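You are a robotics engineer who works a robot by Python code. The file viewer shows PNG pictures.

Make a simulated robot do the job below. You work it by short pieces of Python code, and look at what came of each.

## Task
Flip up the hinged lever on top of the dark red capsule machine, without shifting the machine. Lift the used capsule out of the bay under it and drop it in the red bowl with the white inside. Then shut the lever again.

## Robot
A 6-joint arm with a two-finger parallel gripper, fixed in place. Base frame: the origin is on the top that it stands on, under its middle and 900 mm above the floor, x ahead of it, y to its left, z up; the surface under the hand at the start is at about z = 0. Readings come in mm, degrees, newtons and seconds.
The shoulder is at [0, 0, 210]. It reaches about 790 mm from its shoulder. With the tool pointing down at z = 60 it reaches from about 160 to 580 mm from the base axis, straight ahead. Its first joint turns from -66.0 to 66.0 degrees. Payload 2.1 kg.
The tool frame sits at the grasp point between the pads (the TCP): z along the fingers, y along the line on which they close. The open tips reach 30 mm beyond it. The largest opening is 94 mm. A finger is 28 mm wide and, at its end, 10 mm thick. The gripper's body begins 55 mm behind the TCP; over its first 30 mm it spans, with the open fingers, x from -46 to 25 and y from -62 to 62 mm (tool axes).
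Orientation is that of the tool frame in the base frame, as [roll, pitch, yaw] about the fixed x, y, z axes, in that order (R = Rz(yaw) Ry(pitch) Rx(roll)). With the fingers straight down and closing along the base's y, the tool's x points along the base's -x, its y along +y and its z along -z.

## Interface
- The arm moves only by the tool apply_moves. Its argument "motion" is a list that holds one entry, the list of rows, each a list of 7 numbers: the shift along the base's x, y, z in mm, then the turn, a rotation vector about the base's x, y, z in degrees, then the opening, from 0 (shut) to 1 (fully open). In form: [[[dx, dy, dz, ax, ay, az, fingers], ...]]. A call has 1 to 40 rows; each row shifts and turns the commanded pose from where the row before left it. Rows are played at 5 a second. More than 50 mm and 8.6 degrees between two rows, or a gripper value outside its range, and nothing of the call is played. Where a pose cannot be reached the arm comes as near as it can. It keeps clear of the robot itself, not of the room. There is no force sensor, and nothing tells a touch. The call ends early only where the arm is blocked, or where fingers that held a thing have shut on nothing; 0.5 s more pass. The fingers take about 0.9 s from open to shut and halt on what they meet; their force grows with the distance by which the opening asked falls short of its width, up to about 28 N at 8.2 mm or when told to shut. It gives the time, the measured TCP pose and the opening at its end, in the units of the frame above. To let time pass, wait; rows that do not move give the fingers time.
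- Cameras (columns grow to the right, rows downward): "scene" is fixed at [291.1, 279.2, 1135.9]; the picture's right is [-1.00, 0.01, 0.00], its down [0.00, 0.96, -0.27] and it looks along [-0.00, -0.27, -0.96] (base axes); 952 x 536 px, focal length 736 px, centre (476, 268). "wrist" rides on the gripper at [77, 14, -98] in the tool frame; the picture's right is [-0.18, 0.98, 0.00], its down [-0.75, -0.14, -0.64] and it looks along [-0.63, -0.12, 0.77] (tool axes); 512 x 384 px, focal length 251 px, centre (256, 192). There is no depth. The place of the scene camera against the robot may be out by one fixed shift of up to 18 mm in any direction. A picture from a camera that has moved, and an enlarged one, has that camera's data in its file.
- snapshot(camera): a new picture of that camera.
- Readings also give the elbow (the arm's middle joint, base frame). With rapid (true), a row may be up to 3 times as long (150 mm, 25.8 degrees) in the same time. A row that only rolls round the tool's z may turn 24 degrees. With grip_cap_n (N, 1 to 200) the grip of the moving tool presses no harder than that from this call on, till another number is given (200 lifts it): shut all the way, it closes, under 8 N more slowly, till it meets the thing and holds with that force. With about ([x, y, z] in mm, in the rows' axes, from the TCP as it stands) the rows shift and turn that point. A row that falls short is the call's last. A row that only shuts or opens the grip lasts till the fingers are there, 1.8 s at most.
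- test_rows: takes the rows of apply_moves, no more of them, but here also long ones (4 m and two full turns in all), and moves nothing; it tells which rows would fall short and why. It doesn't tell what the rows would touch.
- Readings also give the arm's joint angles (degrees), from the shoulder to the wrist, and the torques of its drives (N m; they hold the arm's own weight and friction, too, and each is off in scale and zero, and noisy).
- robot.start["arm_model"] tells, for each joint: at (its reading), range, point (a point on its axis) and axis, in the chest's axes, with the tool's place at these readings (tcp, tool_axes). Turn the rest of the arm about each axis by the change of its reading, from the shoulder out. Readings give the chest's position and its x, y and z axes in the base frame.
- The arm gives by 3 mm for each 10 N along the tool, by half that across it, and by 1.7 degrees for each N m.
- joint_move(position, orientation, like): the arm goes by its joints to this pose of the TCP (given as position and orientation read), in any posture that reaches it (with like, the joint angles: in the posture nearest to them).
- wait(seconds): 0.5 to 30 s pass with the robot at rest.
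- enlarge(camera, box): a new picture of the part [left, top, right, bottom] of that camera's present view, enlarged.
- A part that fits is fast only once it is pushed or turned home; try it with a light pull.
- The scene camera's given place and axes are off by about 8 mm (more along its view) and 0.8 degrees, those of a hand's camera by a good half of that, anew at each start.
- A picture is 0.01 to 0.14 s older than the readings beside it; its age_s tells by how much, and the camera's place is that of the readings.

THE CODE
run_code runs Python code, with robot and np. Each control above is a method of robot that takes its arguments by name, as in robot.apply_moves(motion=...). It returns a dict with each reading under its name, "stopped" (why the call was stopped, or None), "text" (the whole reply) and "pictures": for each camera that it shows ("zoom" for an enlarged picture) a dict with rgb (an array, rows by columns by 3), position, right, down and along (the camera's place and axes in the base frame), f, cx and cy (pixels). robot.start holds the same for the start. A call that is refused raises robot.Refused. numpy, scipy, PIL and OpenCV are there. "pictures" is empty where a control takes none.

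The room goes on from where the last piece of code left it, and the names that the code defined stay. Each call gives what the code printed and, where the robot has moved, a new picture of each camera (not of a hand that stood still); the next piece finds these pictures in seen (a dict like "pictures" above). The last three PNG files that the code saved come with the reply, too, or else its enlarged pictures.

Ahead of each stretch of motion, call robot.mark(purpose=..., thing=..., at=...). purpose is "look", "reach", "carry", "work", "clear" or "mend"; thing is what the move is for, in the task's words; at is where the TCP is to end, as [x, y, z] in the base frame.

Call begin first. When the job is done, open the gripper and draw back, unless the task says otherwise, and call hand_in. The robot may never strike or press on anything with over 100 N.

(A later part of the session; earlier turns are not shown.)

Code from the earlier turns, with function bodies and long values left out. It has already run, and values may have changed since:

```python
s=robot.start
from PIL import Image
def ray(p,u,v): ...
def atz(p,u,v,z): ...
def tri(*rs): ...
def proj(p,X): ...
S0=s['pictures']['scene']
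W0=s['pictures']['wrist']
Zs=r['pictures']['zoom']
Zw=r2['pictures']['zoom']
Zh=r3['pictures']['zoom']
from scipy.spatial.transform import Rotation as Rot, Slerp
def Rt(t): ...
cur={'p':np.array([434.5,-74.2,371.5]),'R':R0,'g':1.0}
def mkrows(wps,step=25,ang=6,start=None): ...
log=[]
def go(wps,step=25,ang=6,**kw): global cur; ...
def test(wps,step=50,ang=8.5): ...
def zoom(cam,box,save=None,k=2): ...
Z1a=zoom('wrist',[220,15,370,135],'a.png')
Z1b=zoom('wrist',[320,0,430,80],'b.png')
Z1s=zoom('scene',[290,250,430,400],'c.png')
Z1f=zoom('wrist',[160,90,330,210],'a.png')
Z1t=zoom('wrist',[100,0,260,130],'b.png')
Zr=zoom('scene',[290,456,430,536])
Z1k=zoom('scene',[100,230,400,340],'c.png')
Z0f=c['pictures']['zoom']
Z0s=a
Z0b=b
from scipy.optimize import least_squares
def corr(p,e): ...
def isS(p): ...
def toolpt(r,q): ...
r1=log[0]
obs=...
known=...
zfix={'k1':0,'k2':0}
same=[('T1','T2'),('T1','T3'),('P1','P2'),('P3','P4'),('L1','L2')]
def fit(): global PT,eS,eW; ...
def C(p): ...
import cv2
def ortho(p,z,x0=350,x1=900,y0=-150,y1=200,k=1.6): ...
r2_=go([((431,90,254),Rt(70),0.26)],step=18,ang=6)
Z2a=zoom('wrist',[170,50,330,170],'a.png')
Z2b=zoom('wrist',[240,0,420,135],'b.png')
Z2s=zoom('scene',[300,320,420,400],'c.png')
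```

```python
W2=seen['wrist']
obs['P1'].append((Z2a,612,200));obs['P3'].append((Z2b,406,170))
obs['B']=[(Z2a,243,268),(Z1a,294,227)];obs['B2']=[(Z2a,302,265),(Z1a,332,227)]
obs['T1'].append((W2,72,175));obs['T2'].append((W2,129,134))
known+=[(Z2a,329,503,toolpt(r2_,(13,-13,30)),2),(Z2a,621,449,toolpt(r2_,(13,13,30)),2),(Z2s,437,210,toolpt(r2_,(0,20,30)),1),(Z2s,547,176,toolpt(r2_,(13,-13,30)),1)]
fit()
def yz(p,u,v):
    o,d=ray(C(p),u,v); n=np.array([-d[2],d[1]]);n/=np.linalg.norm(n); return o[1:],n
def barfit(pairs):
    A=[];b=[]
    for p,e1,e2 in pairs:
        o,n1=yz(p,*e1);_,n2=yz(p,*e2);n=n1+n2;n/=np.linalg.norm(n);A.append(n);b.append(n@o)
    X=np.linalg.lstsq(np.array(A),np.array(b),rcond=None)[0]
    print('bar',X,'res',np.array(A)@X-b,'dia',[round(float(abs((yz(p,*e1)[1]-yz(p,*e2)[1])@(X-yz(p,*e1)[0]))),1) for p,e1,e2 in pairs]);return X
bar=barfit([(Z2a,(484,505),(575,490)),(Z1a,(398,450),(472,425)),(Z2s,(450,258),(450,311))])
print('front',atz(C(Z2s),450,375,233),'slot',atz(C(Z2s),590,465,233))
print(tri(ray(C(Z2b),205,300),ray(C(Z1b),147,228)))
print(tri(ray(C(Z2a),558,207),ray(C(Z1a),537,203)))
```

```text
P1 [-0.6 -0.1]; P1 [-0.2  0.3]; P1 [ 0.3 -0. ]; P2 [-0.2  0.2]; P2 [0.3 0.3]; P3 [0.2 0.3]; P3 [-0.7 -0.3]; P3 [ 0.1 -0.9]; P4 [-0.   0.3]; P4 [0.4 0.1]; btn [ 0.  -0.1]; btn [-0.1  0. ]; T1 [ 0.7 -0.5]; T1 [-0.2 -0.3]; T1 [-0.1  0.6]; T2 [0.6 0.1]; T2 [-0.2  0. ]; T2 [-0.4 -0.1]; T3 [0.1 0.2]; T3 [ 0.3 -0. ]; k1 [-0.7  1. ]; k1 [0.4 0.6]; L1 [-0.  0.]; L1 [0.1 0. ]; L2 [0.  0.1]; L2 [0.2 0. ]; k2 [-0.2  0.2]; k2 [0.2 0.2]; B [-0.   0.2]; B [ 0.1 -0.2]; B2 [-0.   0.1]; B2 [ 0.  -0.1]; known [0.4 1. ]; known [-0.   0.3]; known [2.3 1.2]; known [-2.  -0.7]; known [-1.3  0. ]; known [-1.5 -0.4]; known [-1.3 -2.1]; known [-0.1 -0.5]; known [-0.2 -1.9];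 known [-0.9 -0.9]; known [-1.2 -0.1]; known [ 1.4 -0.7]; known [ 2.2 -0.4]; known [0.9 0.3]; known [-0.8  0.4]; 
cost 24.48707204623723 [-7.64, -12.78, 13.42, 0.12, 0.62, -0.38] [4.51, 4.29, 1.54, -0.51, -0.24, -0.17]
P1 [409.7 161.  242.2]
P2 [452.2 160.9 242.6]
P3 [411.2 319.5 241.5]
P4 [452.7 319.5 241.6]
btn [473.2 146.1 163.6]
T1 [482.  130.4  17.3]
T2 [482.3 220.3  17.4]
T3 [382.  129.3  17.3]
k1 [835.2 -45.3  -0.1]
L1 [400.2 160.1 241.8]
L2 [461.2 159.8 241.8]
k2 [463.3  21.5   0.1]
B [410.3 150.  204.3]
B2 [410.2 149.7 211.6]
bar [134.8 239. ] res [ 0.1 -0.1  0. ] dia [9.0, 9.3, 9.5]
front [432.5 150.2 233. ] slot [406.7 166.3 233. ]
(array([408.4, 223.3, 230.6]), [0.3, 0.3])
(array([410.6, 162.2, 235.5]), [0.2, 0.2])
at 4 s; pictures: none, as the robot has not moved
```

```python
H=np.array([432.0,318.5,238.5]);RL=183.7
def barp(th): 
    t=np.radians(th); return H+np.array([-1.0*np.cos(t),-RL*np.cos(t),RL*np.sin(t)])+[0,0,0.5*np.cos(t)]
def Rl(phi,lean): return Rt(90-phi)*Rot.from_euler('y',-lean,degrees=True)
def lev(th,yb=-5.3,zb=18,w=20):
    R=Rl(20+28*th/90,22*th/90)
    return (barp(th)-R.apply([0,yb,zb]),R,w/94)
print(Rl(48,22).apply([0,0,1])*100)
test([lev(0,0)]+[lev(t) for t in range(0,111,10)])
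ref=zoom('scene',[290,345,440,536])
robot.mark(purpose='reach',thing='lever of the capsule machine',at=lev(0,0)[0].tolist())
r=go([lev(0,0)],step=10)
robot.mark(purpose='work',thing='lever of the capsule machine',at=lev(85)[0].tolist())
r3_=go([lev(t) for t in (0,1.5,3,5,8,12,16,20)])
Z3a=zoom('wrist',[170,50,330,170],'a.png')
Z3s=zoom('scene',[290,345,440,536],'c.png')
```

```text
[ 37.5  62.  -68.9]
13 every row is in reach
3 rows
time_s: 4.6
position: [431.3, 117.3, 243.9]
orientation: [109.8, 0.1, 179.8]
width: 19.9
joint angles: [8.8, 27.7, 0.0, 118.7, 70.0, 98.0, -3.0]
joint torques: [0.07, -10.21, -0.18, -5.94, 1.05, -0.03, -0.15]
elbow: [117.6, -17.7, 431.7]
joints allow a turn about the tool's z of: [170.0, -170.0]
chest position: [-0.0, -0.1, 210.4]
chest axes: [[1.0, 0.0, 0.0], [0.0, 1.0, 0.0], [0.0, 0.0, 1.0]]
cmd [431.  117.9 245.2] stopped None
8 rows
time_s: 6.7
position: [430.0, 132.8, 314.4]
orientation: [116.0, 2.1, 175.6]
width: 19.9
joint angles: [6.0, 16.3, 0.0, 101.4, 64.0, 90.5, -2.6]
joint torques: [0.49, -9.01, -0.22, -6.9, 1.14, -0.07, -0.1]
elbow: [70.1, -8.6, 448.4]
joints allow a turn about the tool's z of: [170.0, -170.0]
chest position: [-0.0, -0.1, 210.4]
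chest axes: [[1.0, 0.0, 0.0], [0.0, 1.0, 0.0], [0.0, 0.0, 1.0]]
cmd [429.5 132.1 314.5] stopped None
at 7 s; pictures: scene, wrist, a.png, c.png
```

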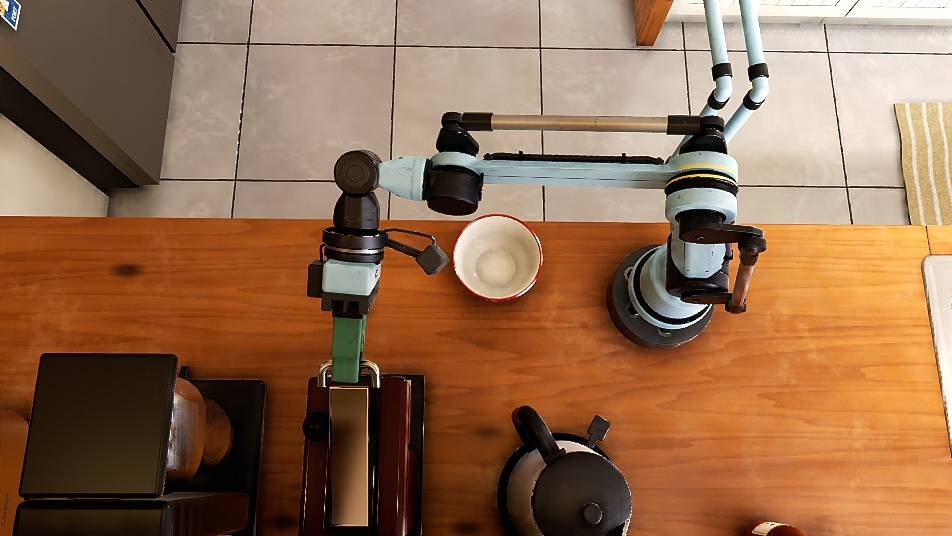

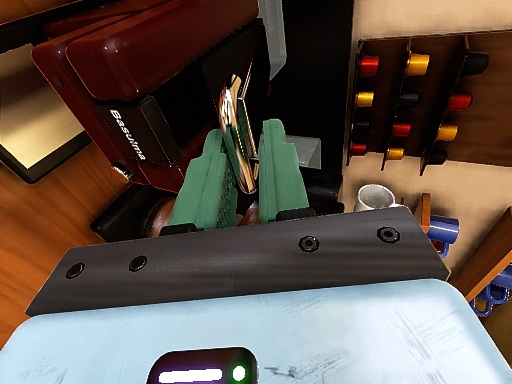

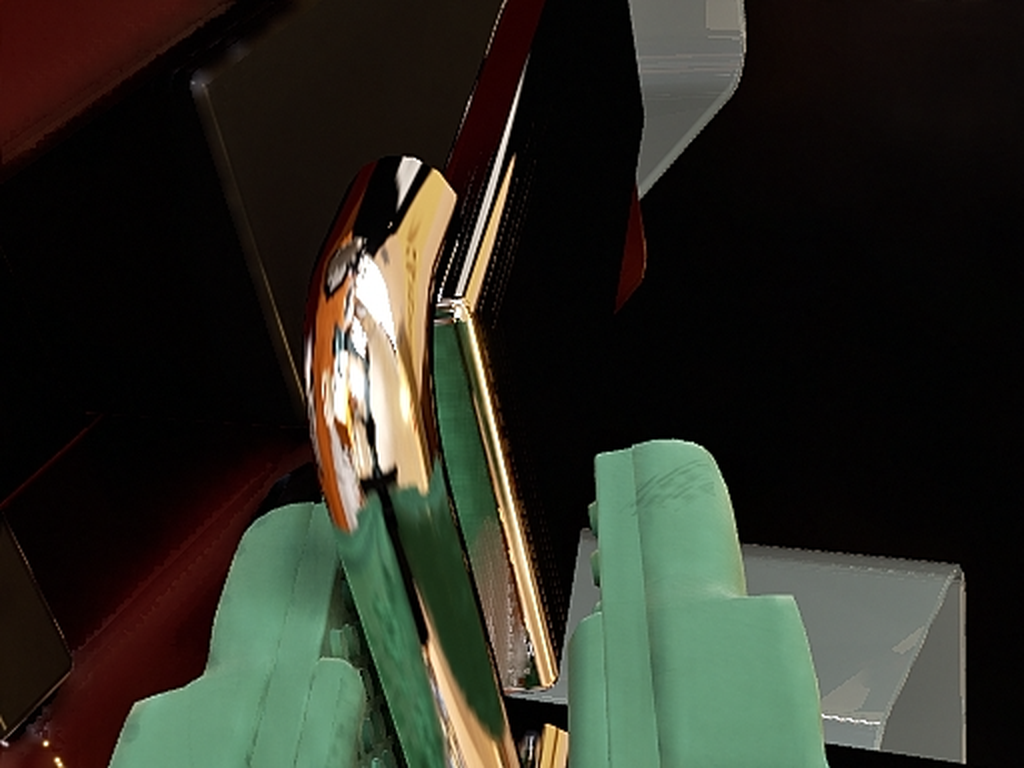

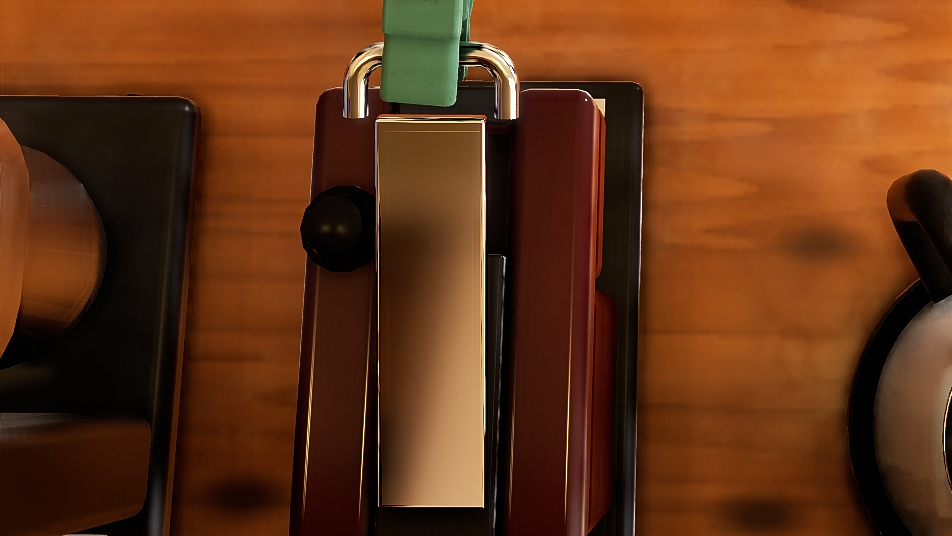

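```python
def shift(z,box=(530,60,680,330)):
    l,t,r_,b_=box
    A=cv2.cvtColor(ref['rgb'],cv2.COLOR_RGB2GRAY).astype('f4');B=cv2.cvtColor(z['rgb'],cv2.COLOR_RGB2GRAY).astype('f4')
    m=cv2.matchTemplate(B[t-40:b_+40,l-40:r_+40],A[t:b_,l:r_],cv2.TM_CCOEFF_NORMED);_,v,_,loc=cv2.minMaxLoc(m)
    print('machine shift px (0.5 mm each)',loc[0]-40,loc[1]-40,round(v,3))
shift(Z3s)
def polar(X): d=X-H; return round(float(np.hypot(d[1],d[2])),1),round(float(np.degrees(np.arctan2(d[2],-d[1]))),1)
for n,o in (('P1',[(Z3a,463,305),(Z3s,486,120)]),('P2',[(Z3a,556,684),(Z3s,376,120)])):
    X,e=tri(*[ray(C(p),u,v) for p,u,v in o]);print(n,X,e,polar(X),polar(PT[n]))
print(atz(C(Z3s),432,507,241),atz(C(ref),432,505,241),proj(C(ref),PT['P3']))
```

```text
machine shift px (0.5 mm each) 0 0 0.967
P1 [409.2 171.2 296.7] [0.7, 0.7] (158.4, 21.6) (157.6, 1.3)
P2 [452.  171.6 297. ] [0.2, 0.2] (158.2, 21.7) (157.7, 1.5)
[431.9 320.7 241. ] [431.9 320.  241. ] [483.  503.9]
at 7 s; pictures: none, as the robot has not moved
```

```python
r4_=go([lev(t) for t in (24,29,35,41,47,53,58,62,65)])
Z4a=zoom('wrist',[100,0,340,180],'a.png')
Z4s=zoom('scene',[290,345,440,536],'c.png');shift(Z4s)
```

```text
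9 rows
time_s: 9.0
position: [428.3, 231.6, 420.7]
orientation: [128.8, 10.0, 167.7]
width: 19.9
joint angles: [-13.1, 11.3, 0.0, 69.7, 46.7, 64.4, 9.4]
joint torques: [0.41, -8.94, -0.15, -6.95, 0.96, -0.26, -0.21]
elbow: [47.6, 11.4, 451.6]
joints allow a turn about the tool's z of: [160.0, -180.0]
chest position: [-0.0, -0.1, 210.4]
chest axes: [[1.0, 0.0, 0.0], [0.0, 1.0, 0.0], [0.0, 0.0, 1.0]]
cmd [426.6 231.1 420.4] stopped None
machine shift px (0.5 mm each) 0 0 0.901
at 9 s; pictures: scene, wrist, a.png, c.png
```

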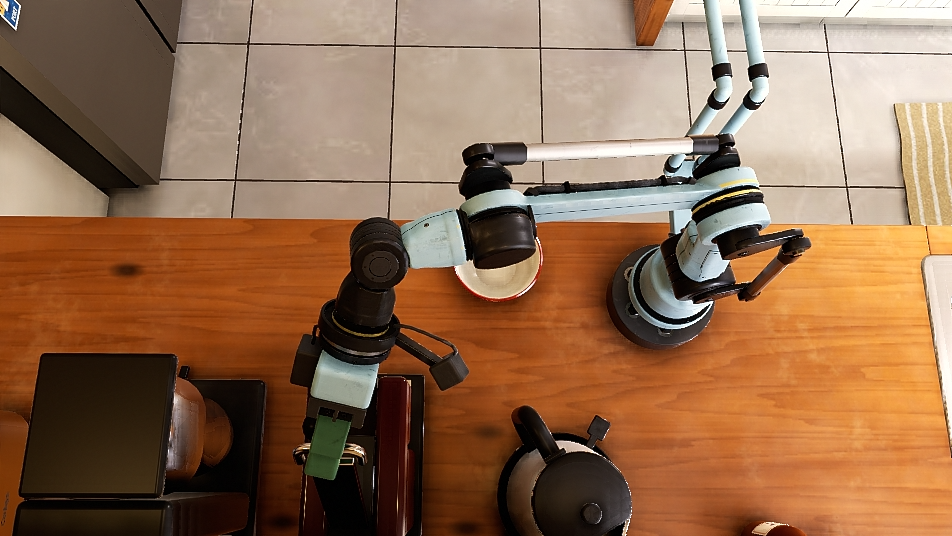

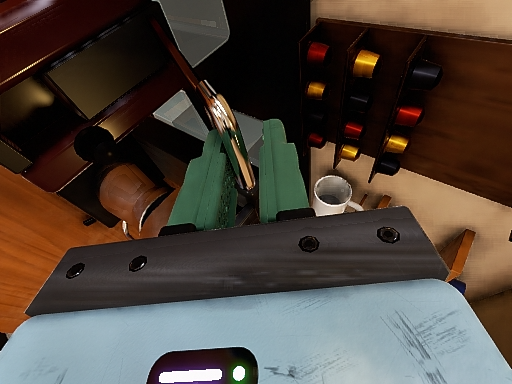

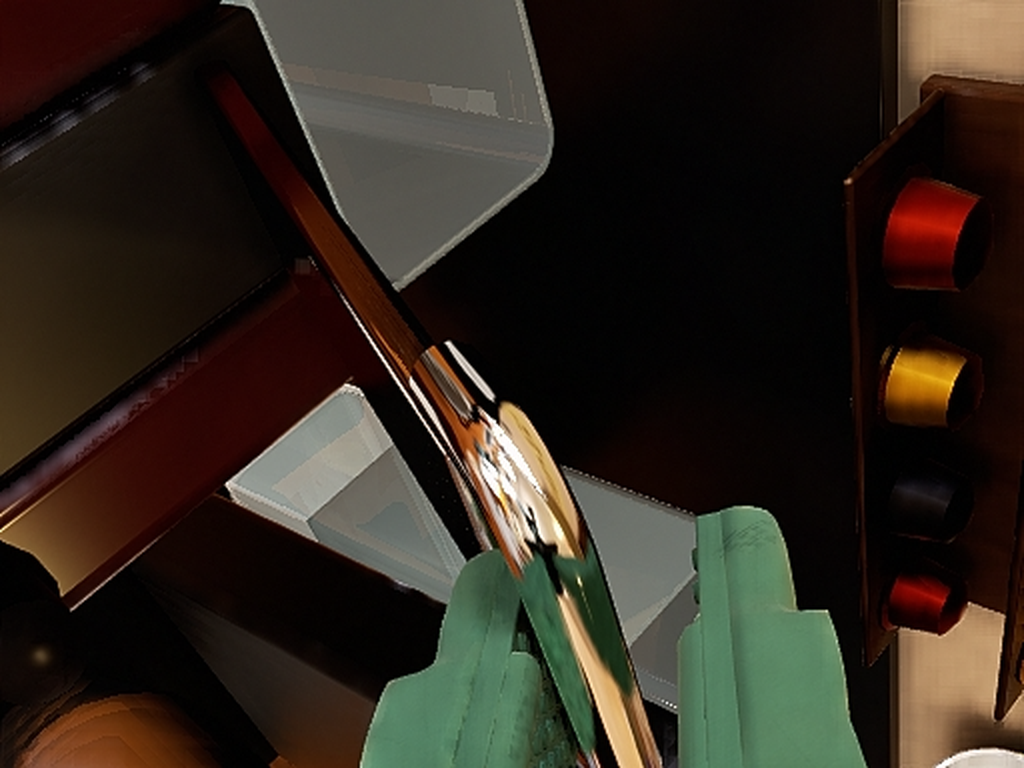

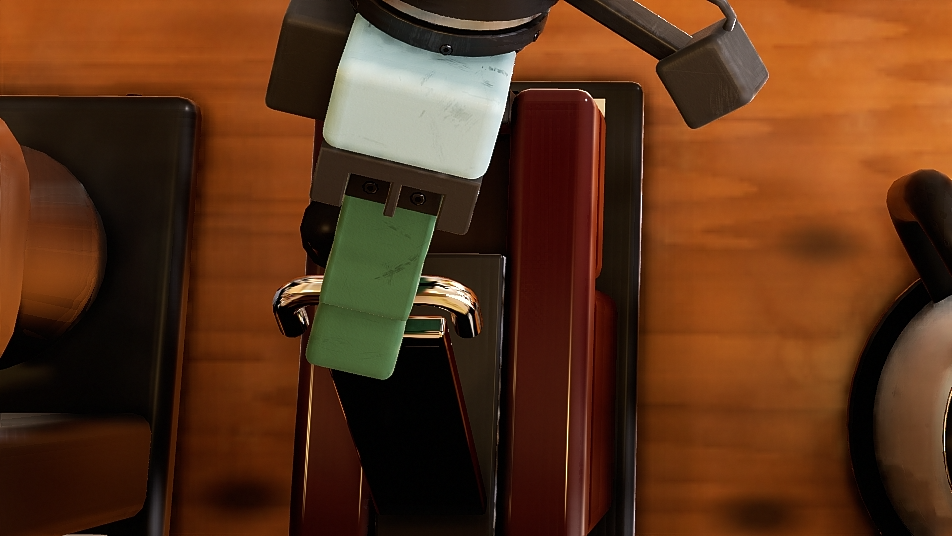

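```python
def goq(wps,step=25,ang=6,**kw):
    global cur
    rows,c=mkrows(wps,step,ang)
    r=robot.apply_moves(motion=[rows],**kw);cur=c;log.append(r)
    print('err',np.array(r['position'])-c['p'],(Rot.from_euler('xyz',r['orientation'],degrees=True)*c['R'].inv()).as_rotvec(degrees=True),'w',r['width'],'tq',r['joint torques'],r['stopped']);return r
def shift(z,box=(570,150,680,480)):
    out=[]
    for l,t,r_,b_ in ((560,60,680,130),(560,230,680,480)):
        A=cv2.cvtColor(ref['rgb'],cv2.COLOR_RGB2GRAY).astype('f4');B=cv2.cvtColor(z['rgb'],cv2.COLOR_RGB2GRAY).astype('f4')
        m=cv2.matchTemplate(B[t-30:b_+30,l-30:r_+30],A[t:b_,l:r_],cv2.TM_CCOEFF_NORMED);_,v,_,loc=cv2.minMaxLoc(m);out.append((loc[0]-30,loc[1]-30,round(v,2)))
    print('machine shift px',out);return out
W4=seen['wrist'];Z4b=zoom('wrist',[0,40,160,180])
for th in (69,73,77,81):
    r=goq([lev(th-2),lev(th)])
    z=zoom('scene',[290,345,440,536],'c.png');o=shift(z);print(th)
    if any((abs(a_)>1 or abs(b_)>1) and v>0.8 for a_,b_,v in o) or np.linalg.norm(np.array(r['position'])-cur['p'])>3 or r['joint torques'][4]>1.7: break
Z5a=zoom('wrist',[100,0,340,180],'a.png')
def gam(z,name,g=0.45): Image.fromarray((255*(z['rgb']/255.)**g).astype('u1')).save(name)
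gam(Z4b,'b.png')
```

```text
err [-0.3  0.   1.1] [ 0.1 -0.1  0.2] w 20.0 tq [0.37, -8.43, -0.16, -7.29, 0.87, -0.46, -0.21] None
machine shift px [(0, 0, 0.69), (0, 0, 0.99)]
69
err [-1.3  1.3  0.1] [ 0.1 -0.   0. ] w 20.0 tq [0.04, -8.97, -0.31, -7.24, 0.78, -0.46, -0.12] None
machine shift px [(0, 16, 0.58), (0, 0, 0.99)]
73
err [ 0.4  1.1 -1.3] [ 0.4 -0.1 -0. ] w 19.9 tq [0.18, -9.39, -0.33, -7.54, 0.68, -0.43, -0.16] None
machine shift px [(0, 0, 0.69), (0, 0, 0.98)]
77
err [-1.8  0.8 -0.1] [ 0.1 -0.  -0.1] w 19.9 tq [-0.22, -9.37, -0.12, -6.84, 0.57, -0.59, -0.09] None
machine shift px [(0, 0, 0.89), (0, 1, 0.92)]
81
at 12 s; pictures: scene, wrist, c.png, a.png, b.png
```

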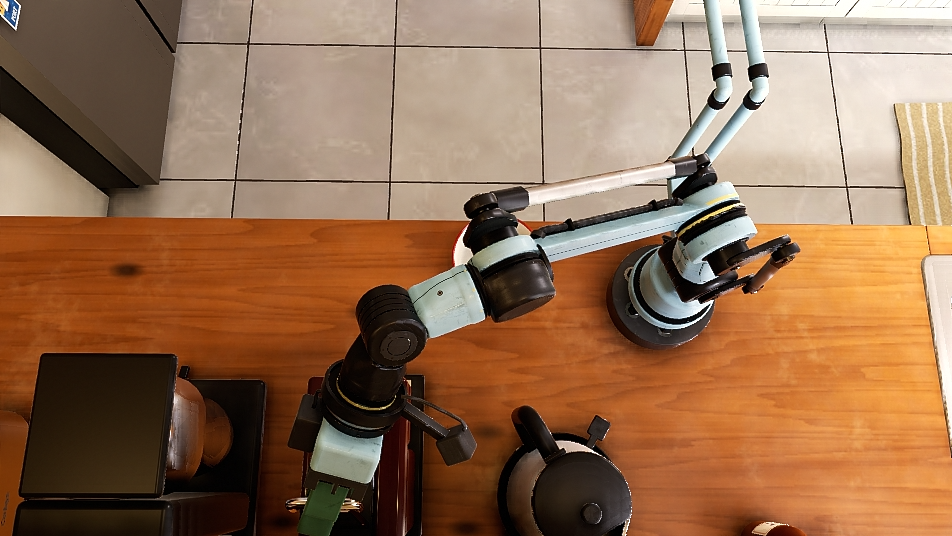

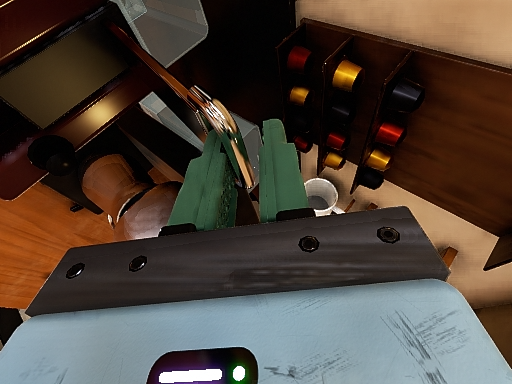

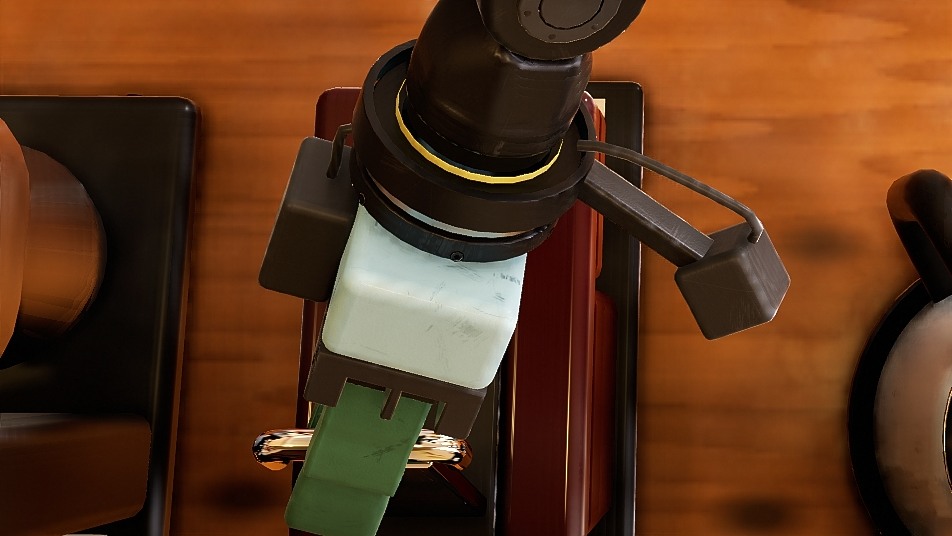

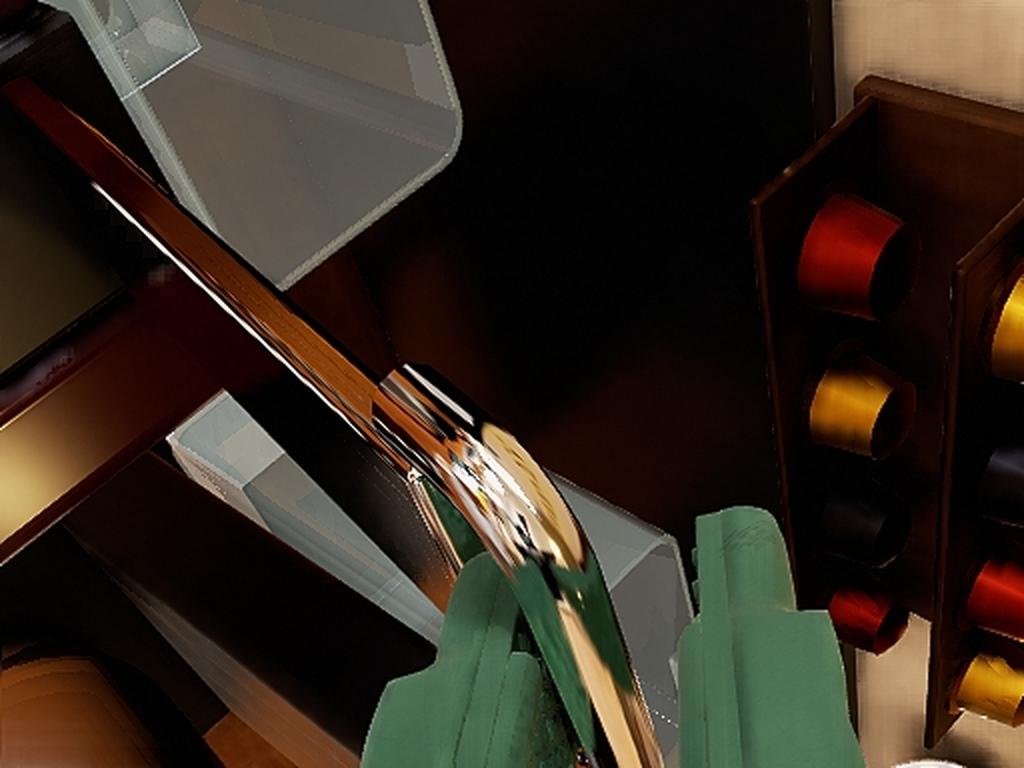

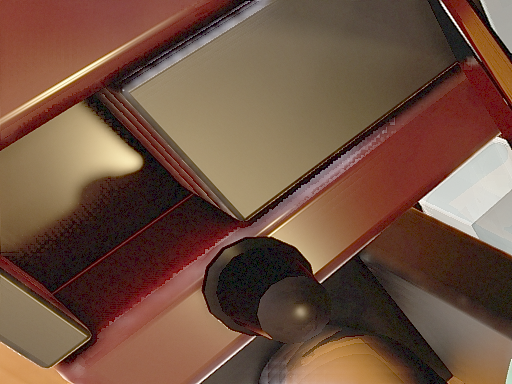

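```python
W5=seen['wrist']
Z5b=zoom('wrist',[0,90,130,200]);gam(Z5b,'a.png')
Image.open('a.png').resize((1024,768),Image.LANCZOS).save('a.png')
gam(Z4b,'b.png');Image.open('b.png').resize((1024,768),Image.LANCZOS).save('b.png')
gam(Z1a,'c.png')
print('top',tri(ray(C(Z4b),295,311),ray(C(Z1a),868,565),ray(C(Zs),325,243)))
print('flange',tri(ray(C(Z4b),260,285),ray(C(Zs),340,242)))
for uv in [(55,291),(192,195)]:
    o,d=ray(C(Z4b),*uv);print([o+d*(x-o[0])/d[0] for x in (455,460)])
for uv in [(125,92),(245,220),(88,337)]: print(atz(C(Z4b),*uv,231))
```

```text
top (array([475.5, 210.9, 256.7]), [1.6, 1.2, 0.7])
flange (array([472.3, 210. , 239.9]), [0.2, 0.2])
[array([455. , 167.4, 199.6]), array([460. , 166.7, 188.2])]
[array([455. , 219.1, 200.7]), array([460. , 220.5, 189.3])]
[410.8 222.  231. ]
[457.2 222.1 231. ]
[456.8 164.3 231. ]
at 12 s; pictures: a.png, b.png, c.png
```

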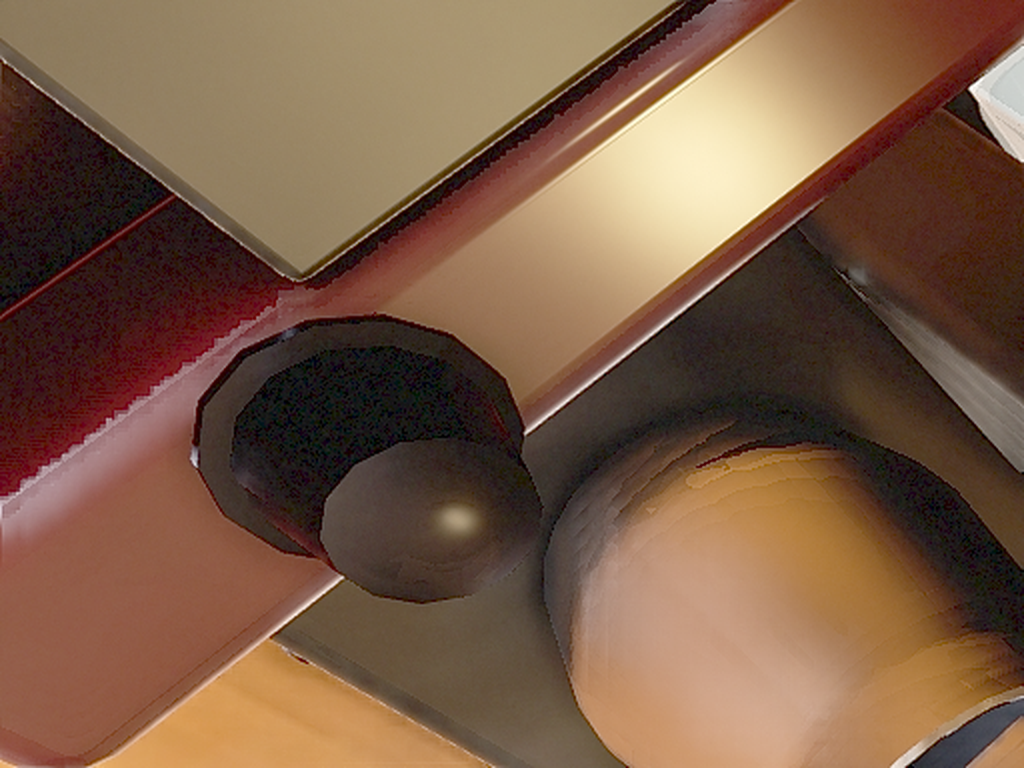

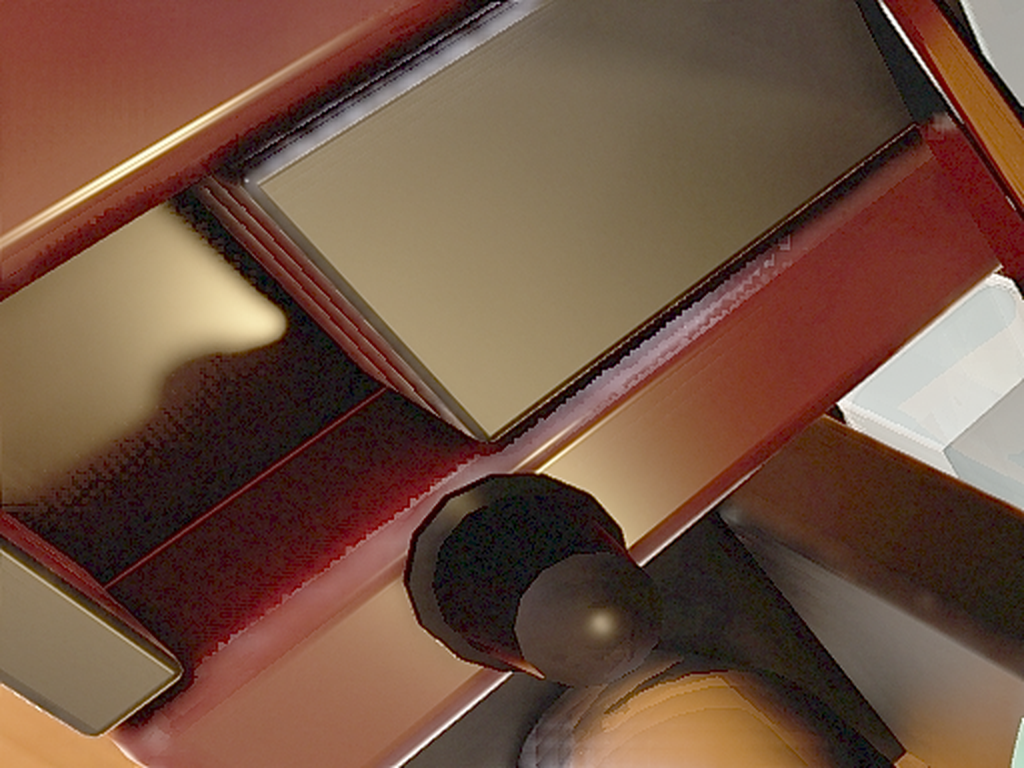

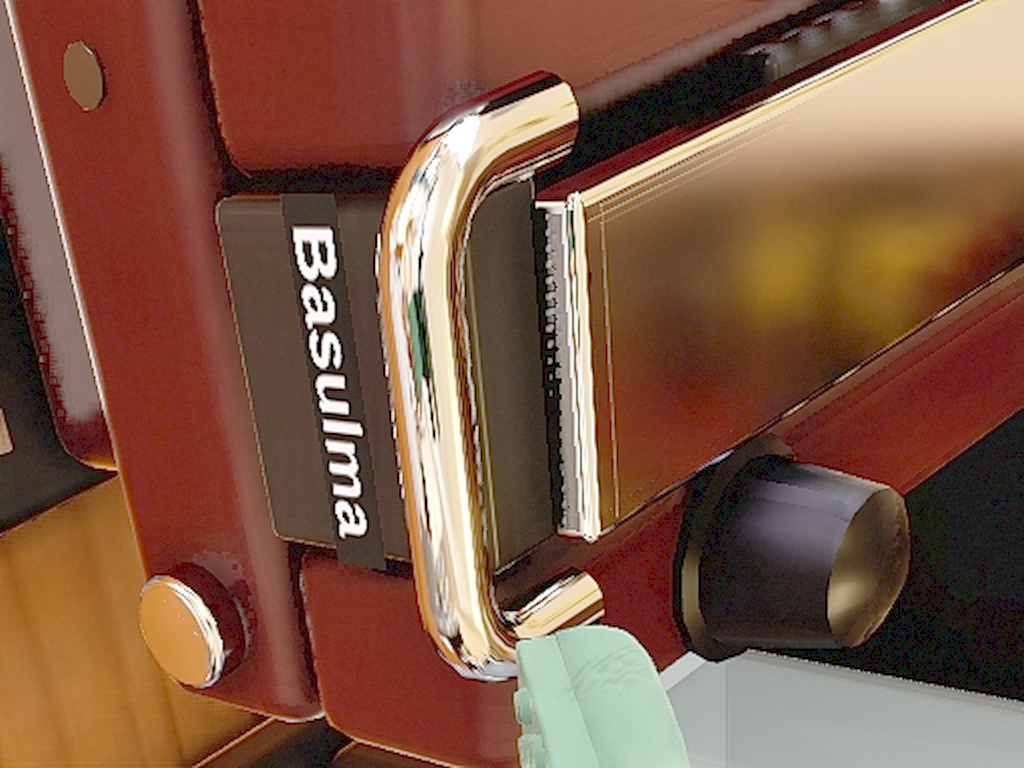

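```python
def shift(z):
    out=[]
    for l,t,r_,b_ in ((605,65,670,125),(570,250,660,330),(570,400,660,500)):
        A=cv2.cvtColor(ref['rgb'],cv2.COLOR_RGB2GRAY).astype('f4');B=cv2.cvtColor(z['rgb'],cv2.COLOR_RGB2GRAY).astype('f4')
        m=cv2.matchTemplate(B[t-30:b_+30,l-30:r_+30],A[t:b_,l:r_],cv2.TM_CCOEFF_NORMED);_,v,_,loc=cv2.minMaxLoc(m);out.append((loc[0]-30,loc[1]-30,round(v,2)))
    print('machine shift px',out);return out
robot.mark(purpose='work',thing='lever of the capsule machine',at=lev(93)[0].tolist())
for th in (84,87,90,93):
    r=goq([lev(th-1.5),lev(th)])
    z=zoom('scene',[290,345,440,536],'c.png');o=shift(z);print(th)
    if any((abs(a_)>1 or abs(b_)>1) and v>0.9 for a_,b_,v in o[:2]) or np.linalg.norm(np.array(r['position'])-cur['p'])>3 or r['joint torques'][4]>1.3: break
Z6a=zoom('wrist',[100,0,340,180],'a.png')
```

```text
err [ 0.6  0.2 -0.2] [ 0.  -0.1 -0.1] w 19.8 tq [-0.03, -9.68, -0.07, -6.92, 0.57, -0.43, -0.16] None
machine shift px [(0, 0, 0.86), (-1, 30, 0.84), (0, 0, 1.0)]
84
err [-0.8 -0.3  0.7] [ 0.2 -0.4 -0.2] w 20.2 tq [0.4, -9.2, -0.06, -6.83, 0.38, -0.56, -0.12] None
machine shift px [(30, -30, 0.75), (-1, 30, 0.59), (0, 0, 1.0)]
87
err [-0.2  0.5 -0.1] [ 0.  -0.  -0.2] w 20.1 tq [-0.19, -8.95, -0.13, -6.57, 0.2, -0.49, -0.11] None
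machine shift px [(30, -14, 0.73), (1, -30, 0.41), (0, 0, 0.99)]
90
err [ 0.2 -3.4  0.9] [-0.4 -0.1 -0.4] w 21.2 tq [-2.97, -7.92, -0.22, -5.91, 1.62, -0.8, -0.24] None
machine shift px [(16, -4, 0.76), (-1, -25, 0.49), (-1, 8, 0.85)]
93
at 15 s; pictures: scene, wrist, c.png, a.png
```

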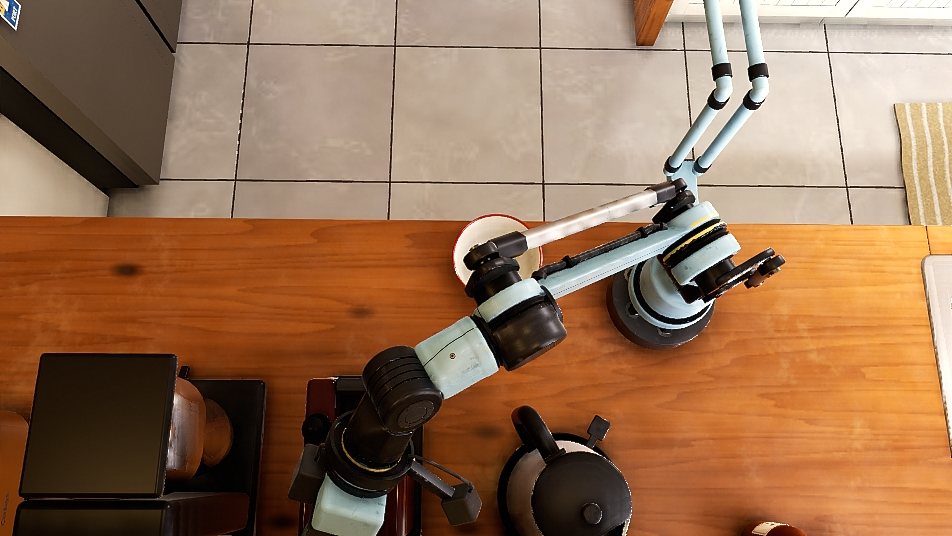

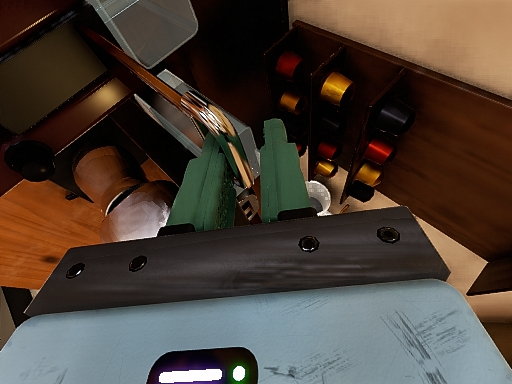

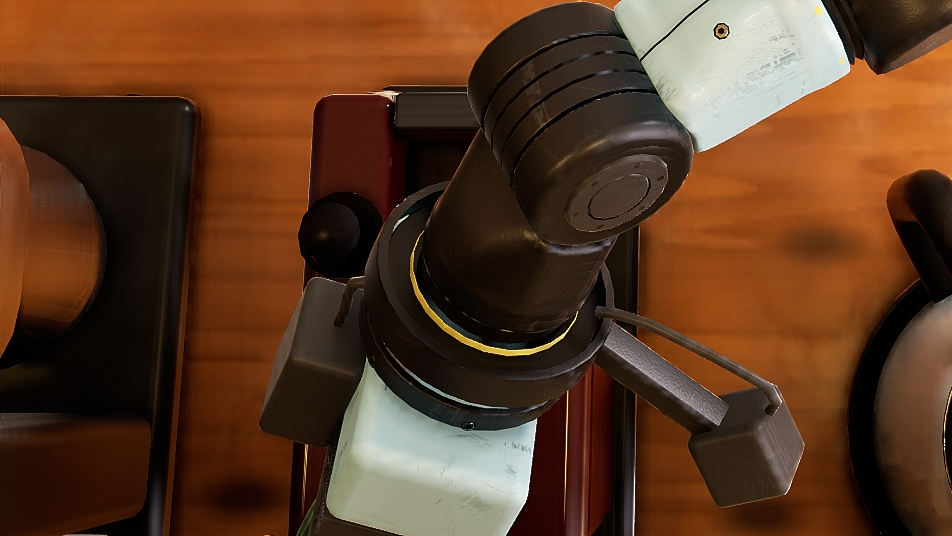

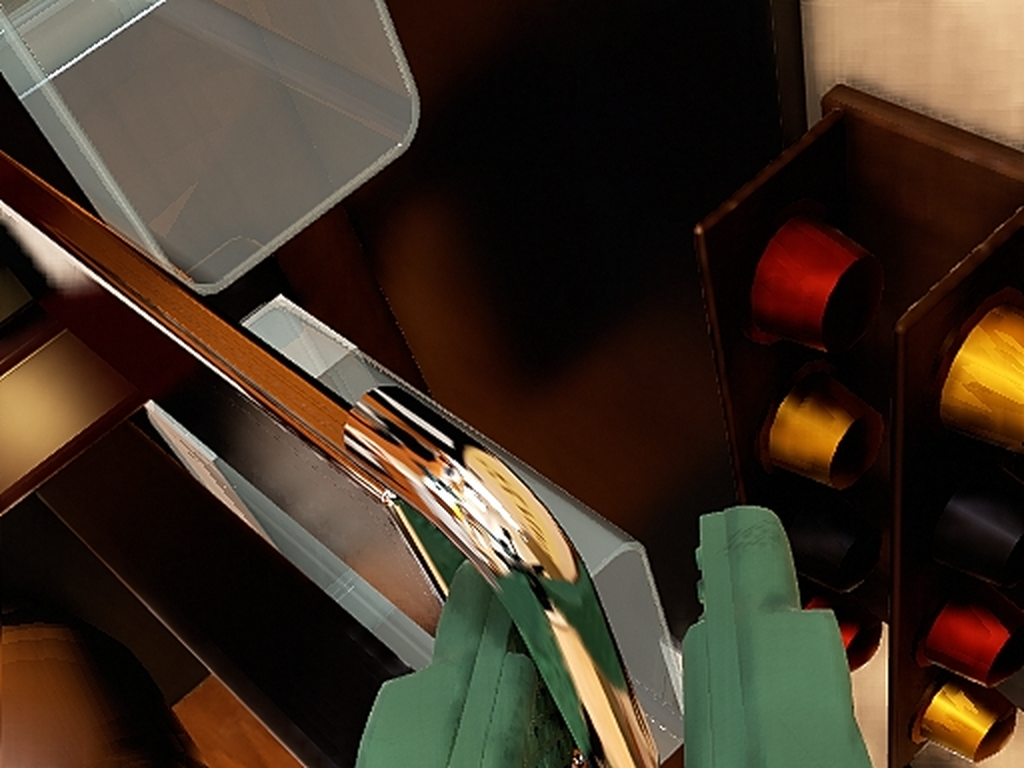

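```python
robot.mark(purpose='clear',thing='lever of the capsule machine',at=lev(90,0,60)[0].tolist())
r7_=goq([lev(91.5),lev(90),lev(90,-0.5,22)])
z=zoom('scene',[290,345,440,536],'c.png');o=shift(z)
Z7a=zoom('wrist',[100,0,340,180],'a.png')
```

```text
err [1.3 0.1 1. ] [ 0.3 -0.  -0.1] w 20.1 tq [-0.05, -10.23, -0.22, -7.57, 0.42, 0.16, -0.21] None
machine shift px [(30, -13, 0.72), (-2, 30, 0.34), (0, -26, 0.9)]
at 16 s; pictures: scene, wrist, c.png, a.png
```

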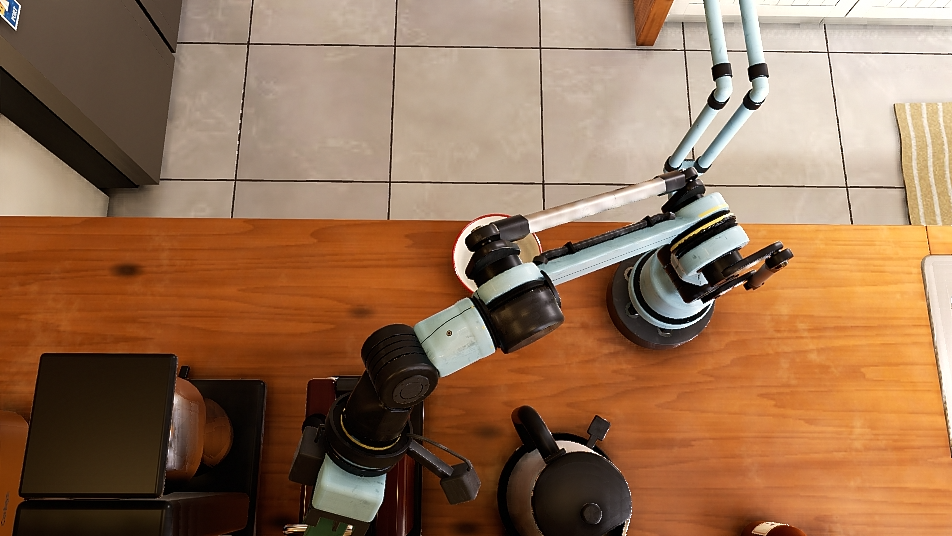

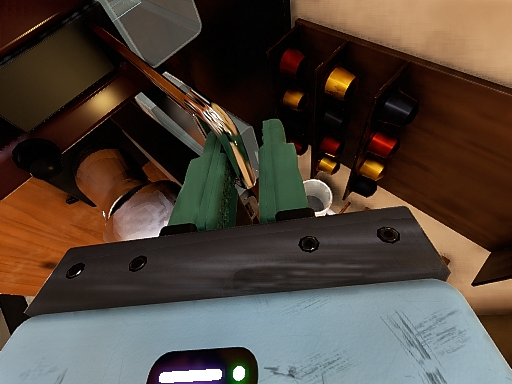

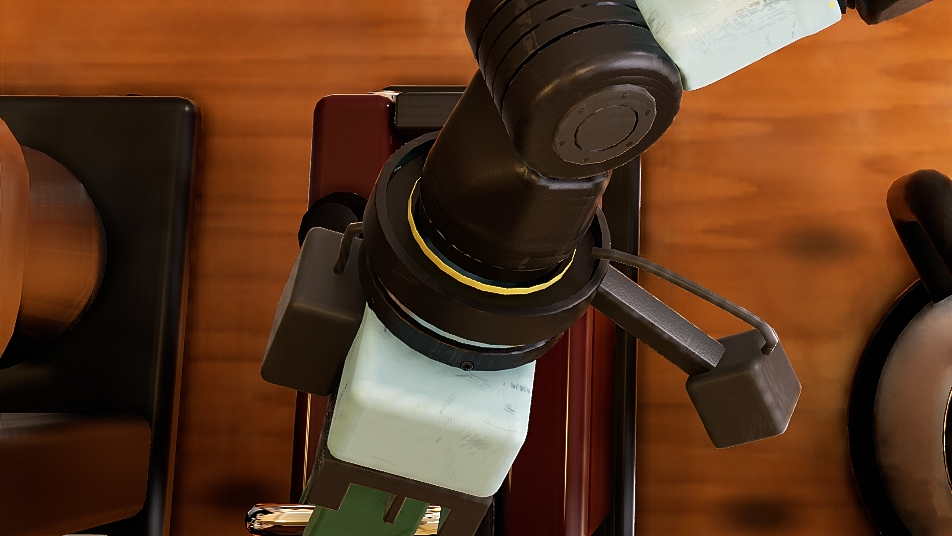

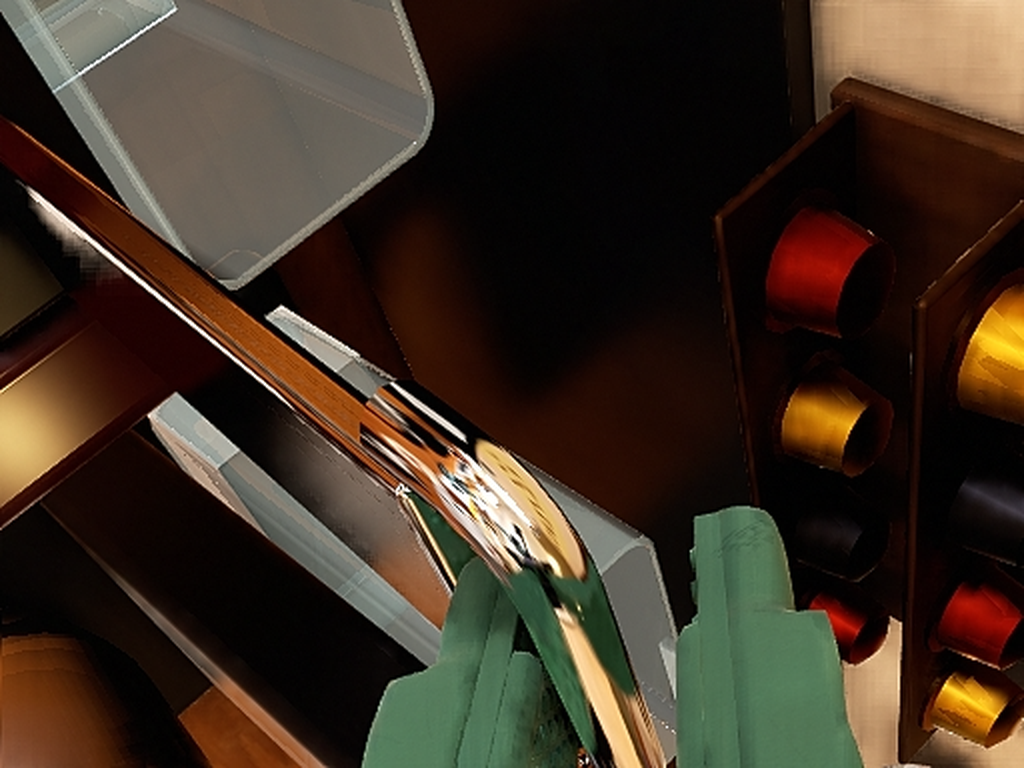

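```python
from PIL import ImageDraw
def model(th,Hh):
    t=np.radians(th);e=np.array([0,-np.cos(t),np.sin(t)]);n=np.array([0,np.sin(t),np.cos(t)]);ex=np.array([1.,0,0])
    P=lambda x,l,h:Hh+ex*x+e*l+n*h
    L=[]
    for h in(-3,3.8): L.append([P(-21,-1,h),P(-21,157.5,h),P(21,157.5,h),P(21,-1,h),P(-21,-1,h)])
    L.append([P(-30.5,158.5,.5),P(-30.5,172,.5),P(-27,180.5,.5),P(-19,183.7,.5),P(19,183.7,.5),P(27,180.5,.5),P(30.5,172,.5),P(30.5,158.5,.5)])
    return L
def over(z,L,name):
    im=Image.fromarray((255*(z['rgb']/255.)**.6).astype('u1'));d=ImageDraw.Draw(im)
    for l in L: d.line([tuple(proj(C(z),X)) for X in l],fill=(0,255,255))
    im.save(name)
print(atz(C(z),430,520,422))
over(Z5a,model(81,H),'a.png');over(Z6a,model(90.8,H+[1,3,0]),'b.png');over(Z7a,model(87.3,H+[1,3,0]),'c.png')
for r in log[-6:]: print(r['joint angles'])
```

```text
[405.1 312.9 422. ]
[-22.9, 15.9, 0.0, 62.4, 35.8, 55.1, 19.7]
[-24.7, 17.3, 0.0, 61.1, 33.3, 53.8, 22.1]
[-26.6, 18.1, 0.0, 60.4, 30.8, 52.3, 24.3]
[-28.4, 19.8, 0.0, 59.2, 28.1, 51.2, 27.0]
[-30.0, 21.3, 0.0, 57.9, 24.8, 50.4, 29.9]
[-27.6, 18.7, 0.0, 59.9, 28.8, 51.4, 26.1]
at 16 s; pictures: a.png, b.png, c.png
```

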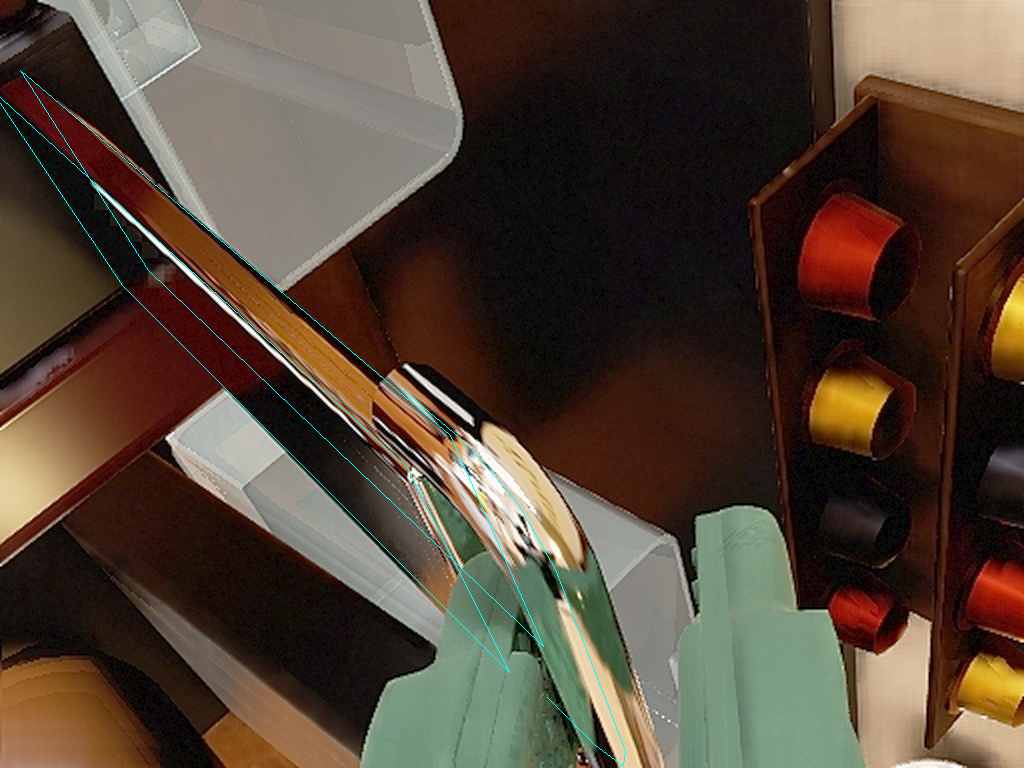

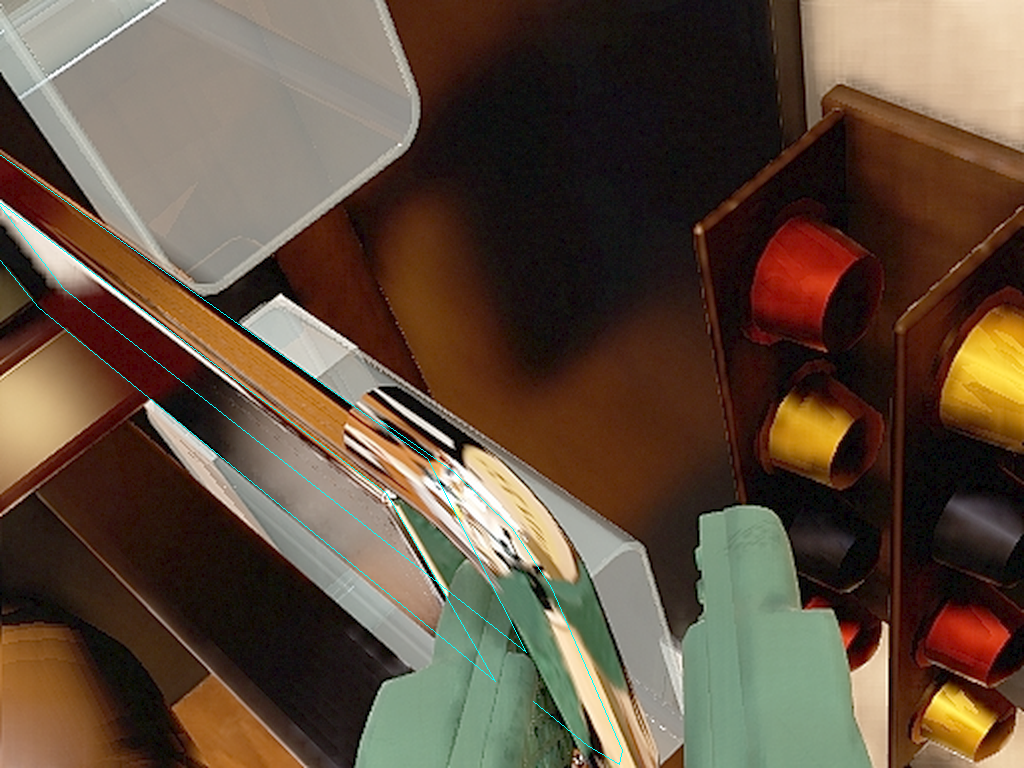

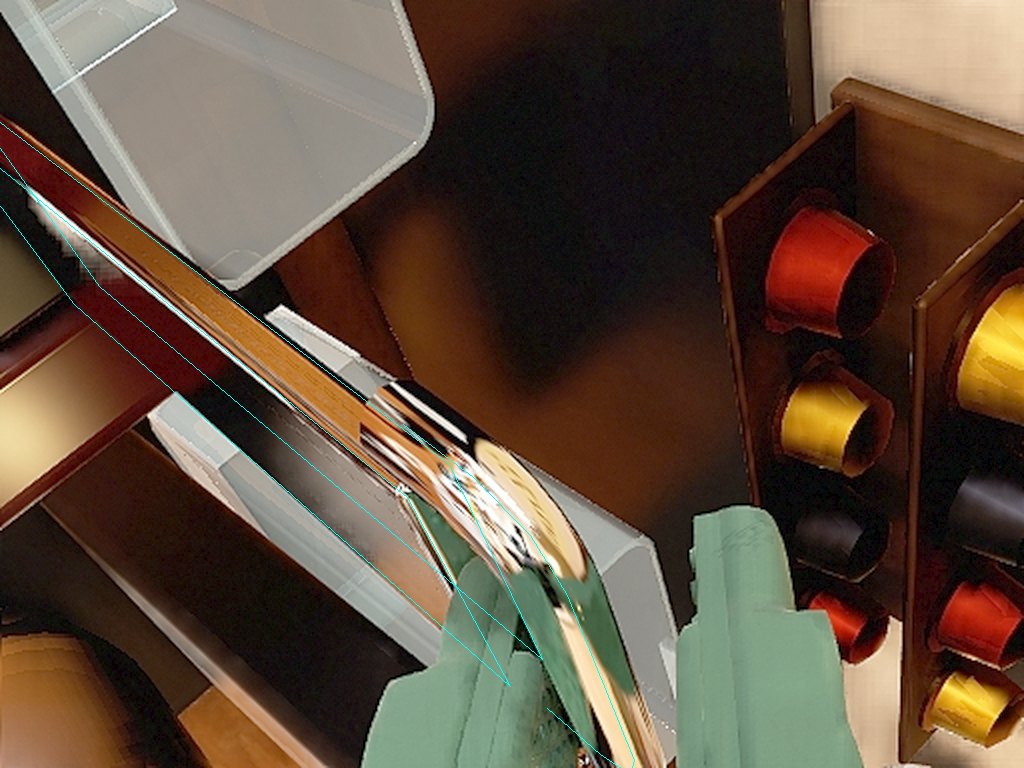

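```python
H0=H.copy();H=H0+[1,3,0]
r8_=goq([(cur['p']+[0,-6,0],cur['R'],cur['g'])],step=3)
z=zoom('scene',[290,345,440,536],'c.png')
Z8a=zoom('wrist',[100,0,340,180],'a.png');over(Z8a,model(87.3,H),'a.png')
```

```text
err [1.5 0.9 0.3] [ 0.2  0.1 -0.1] w 20.1 tq [0.09, -9.97, -0.24, -7.37, 0.47, -0.1, -0.17] None
at 17 s; pictures: scene, wrist, c.png, a.png
```

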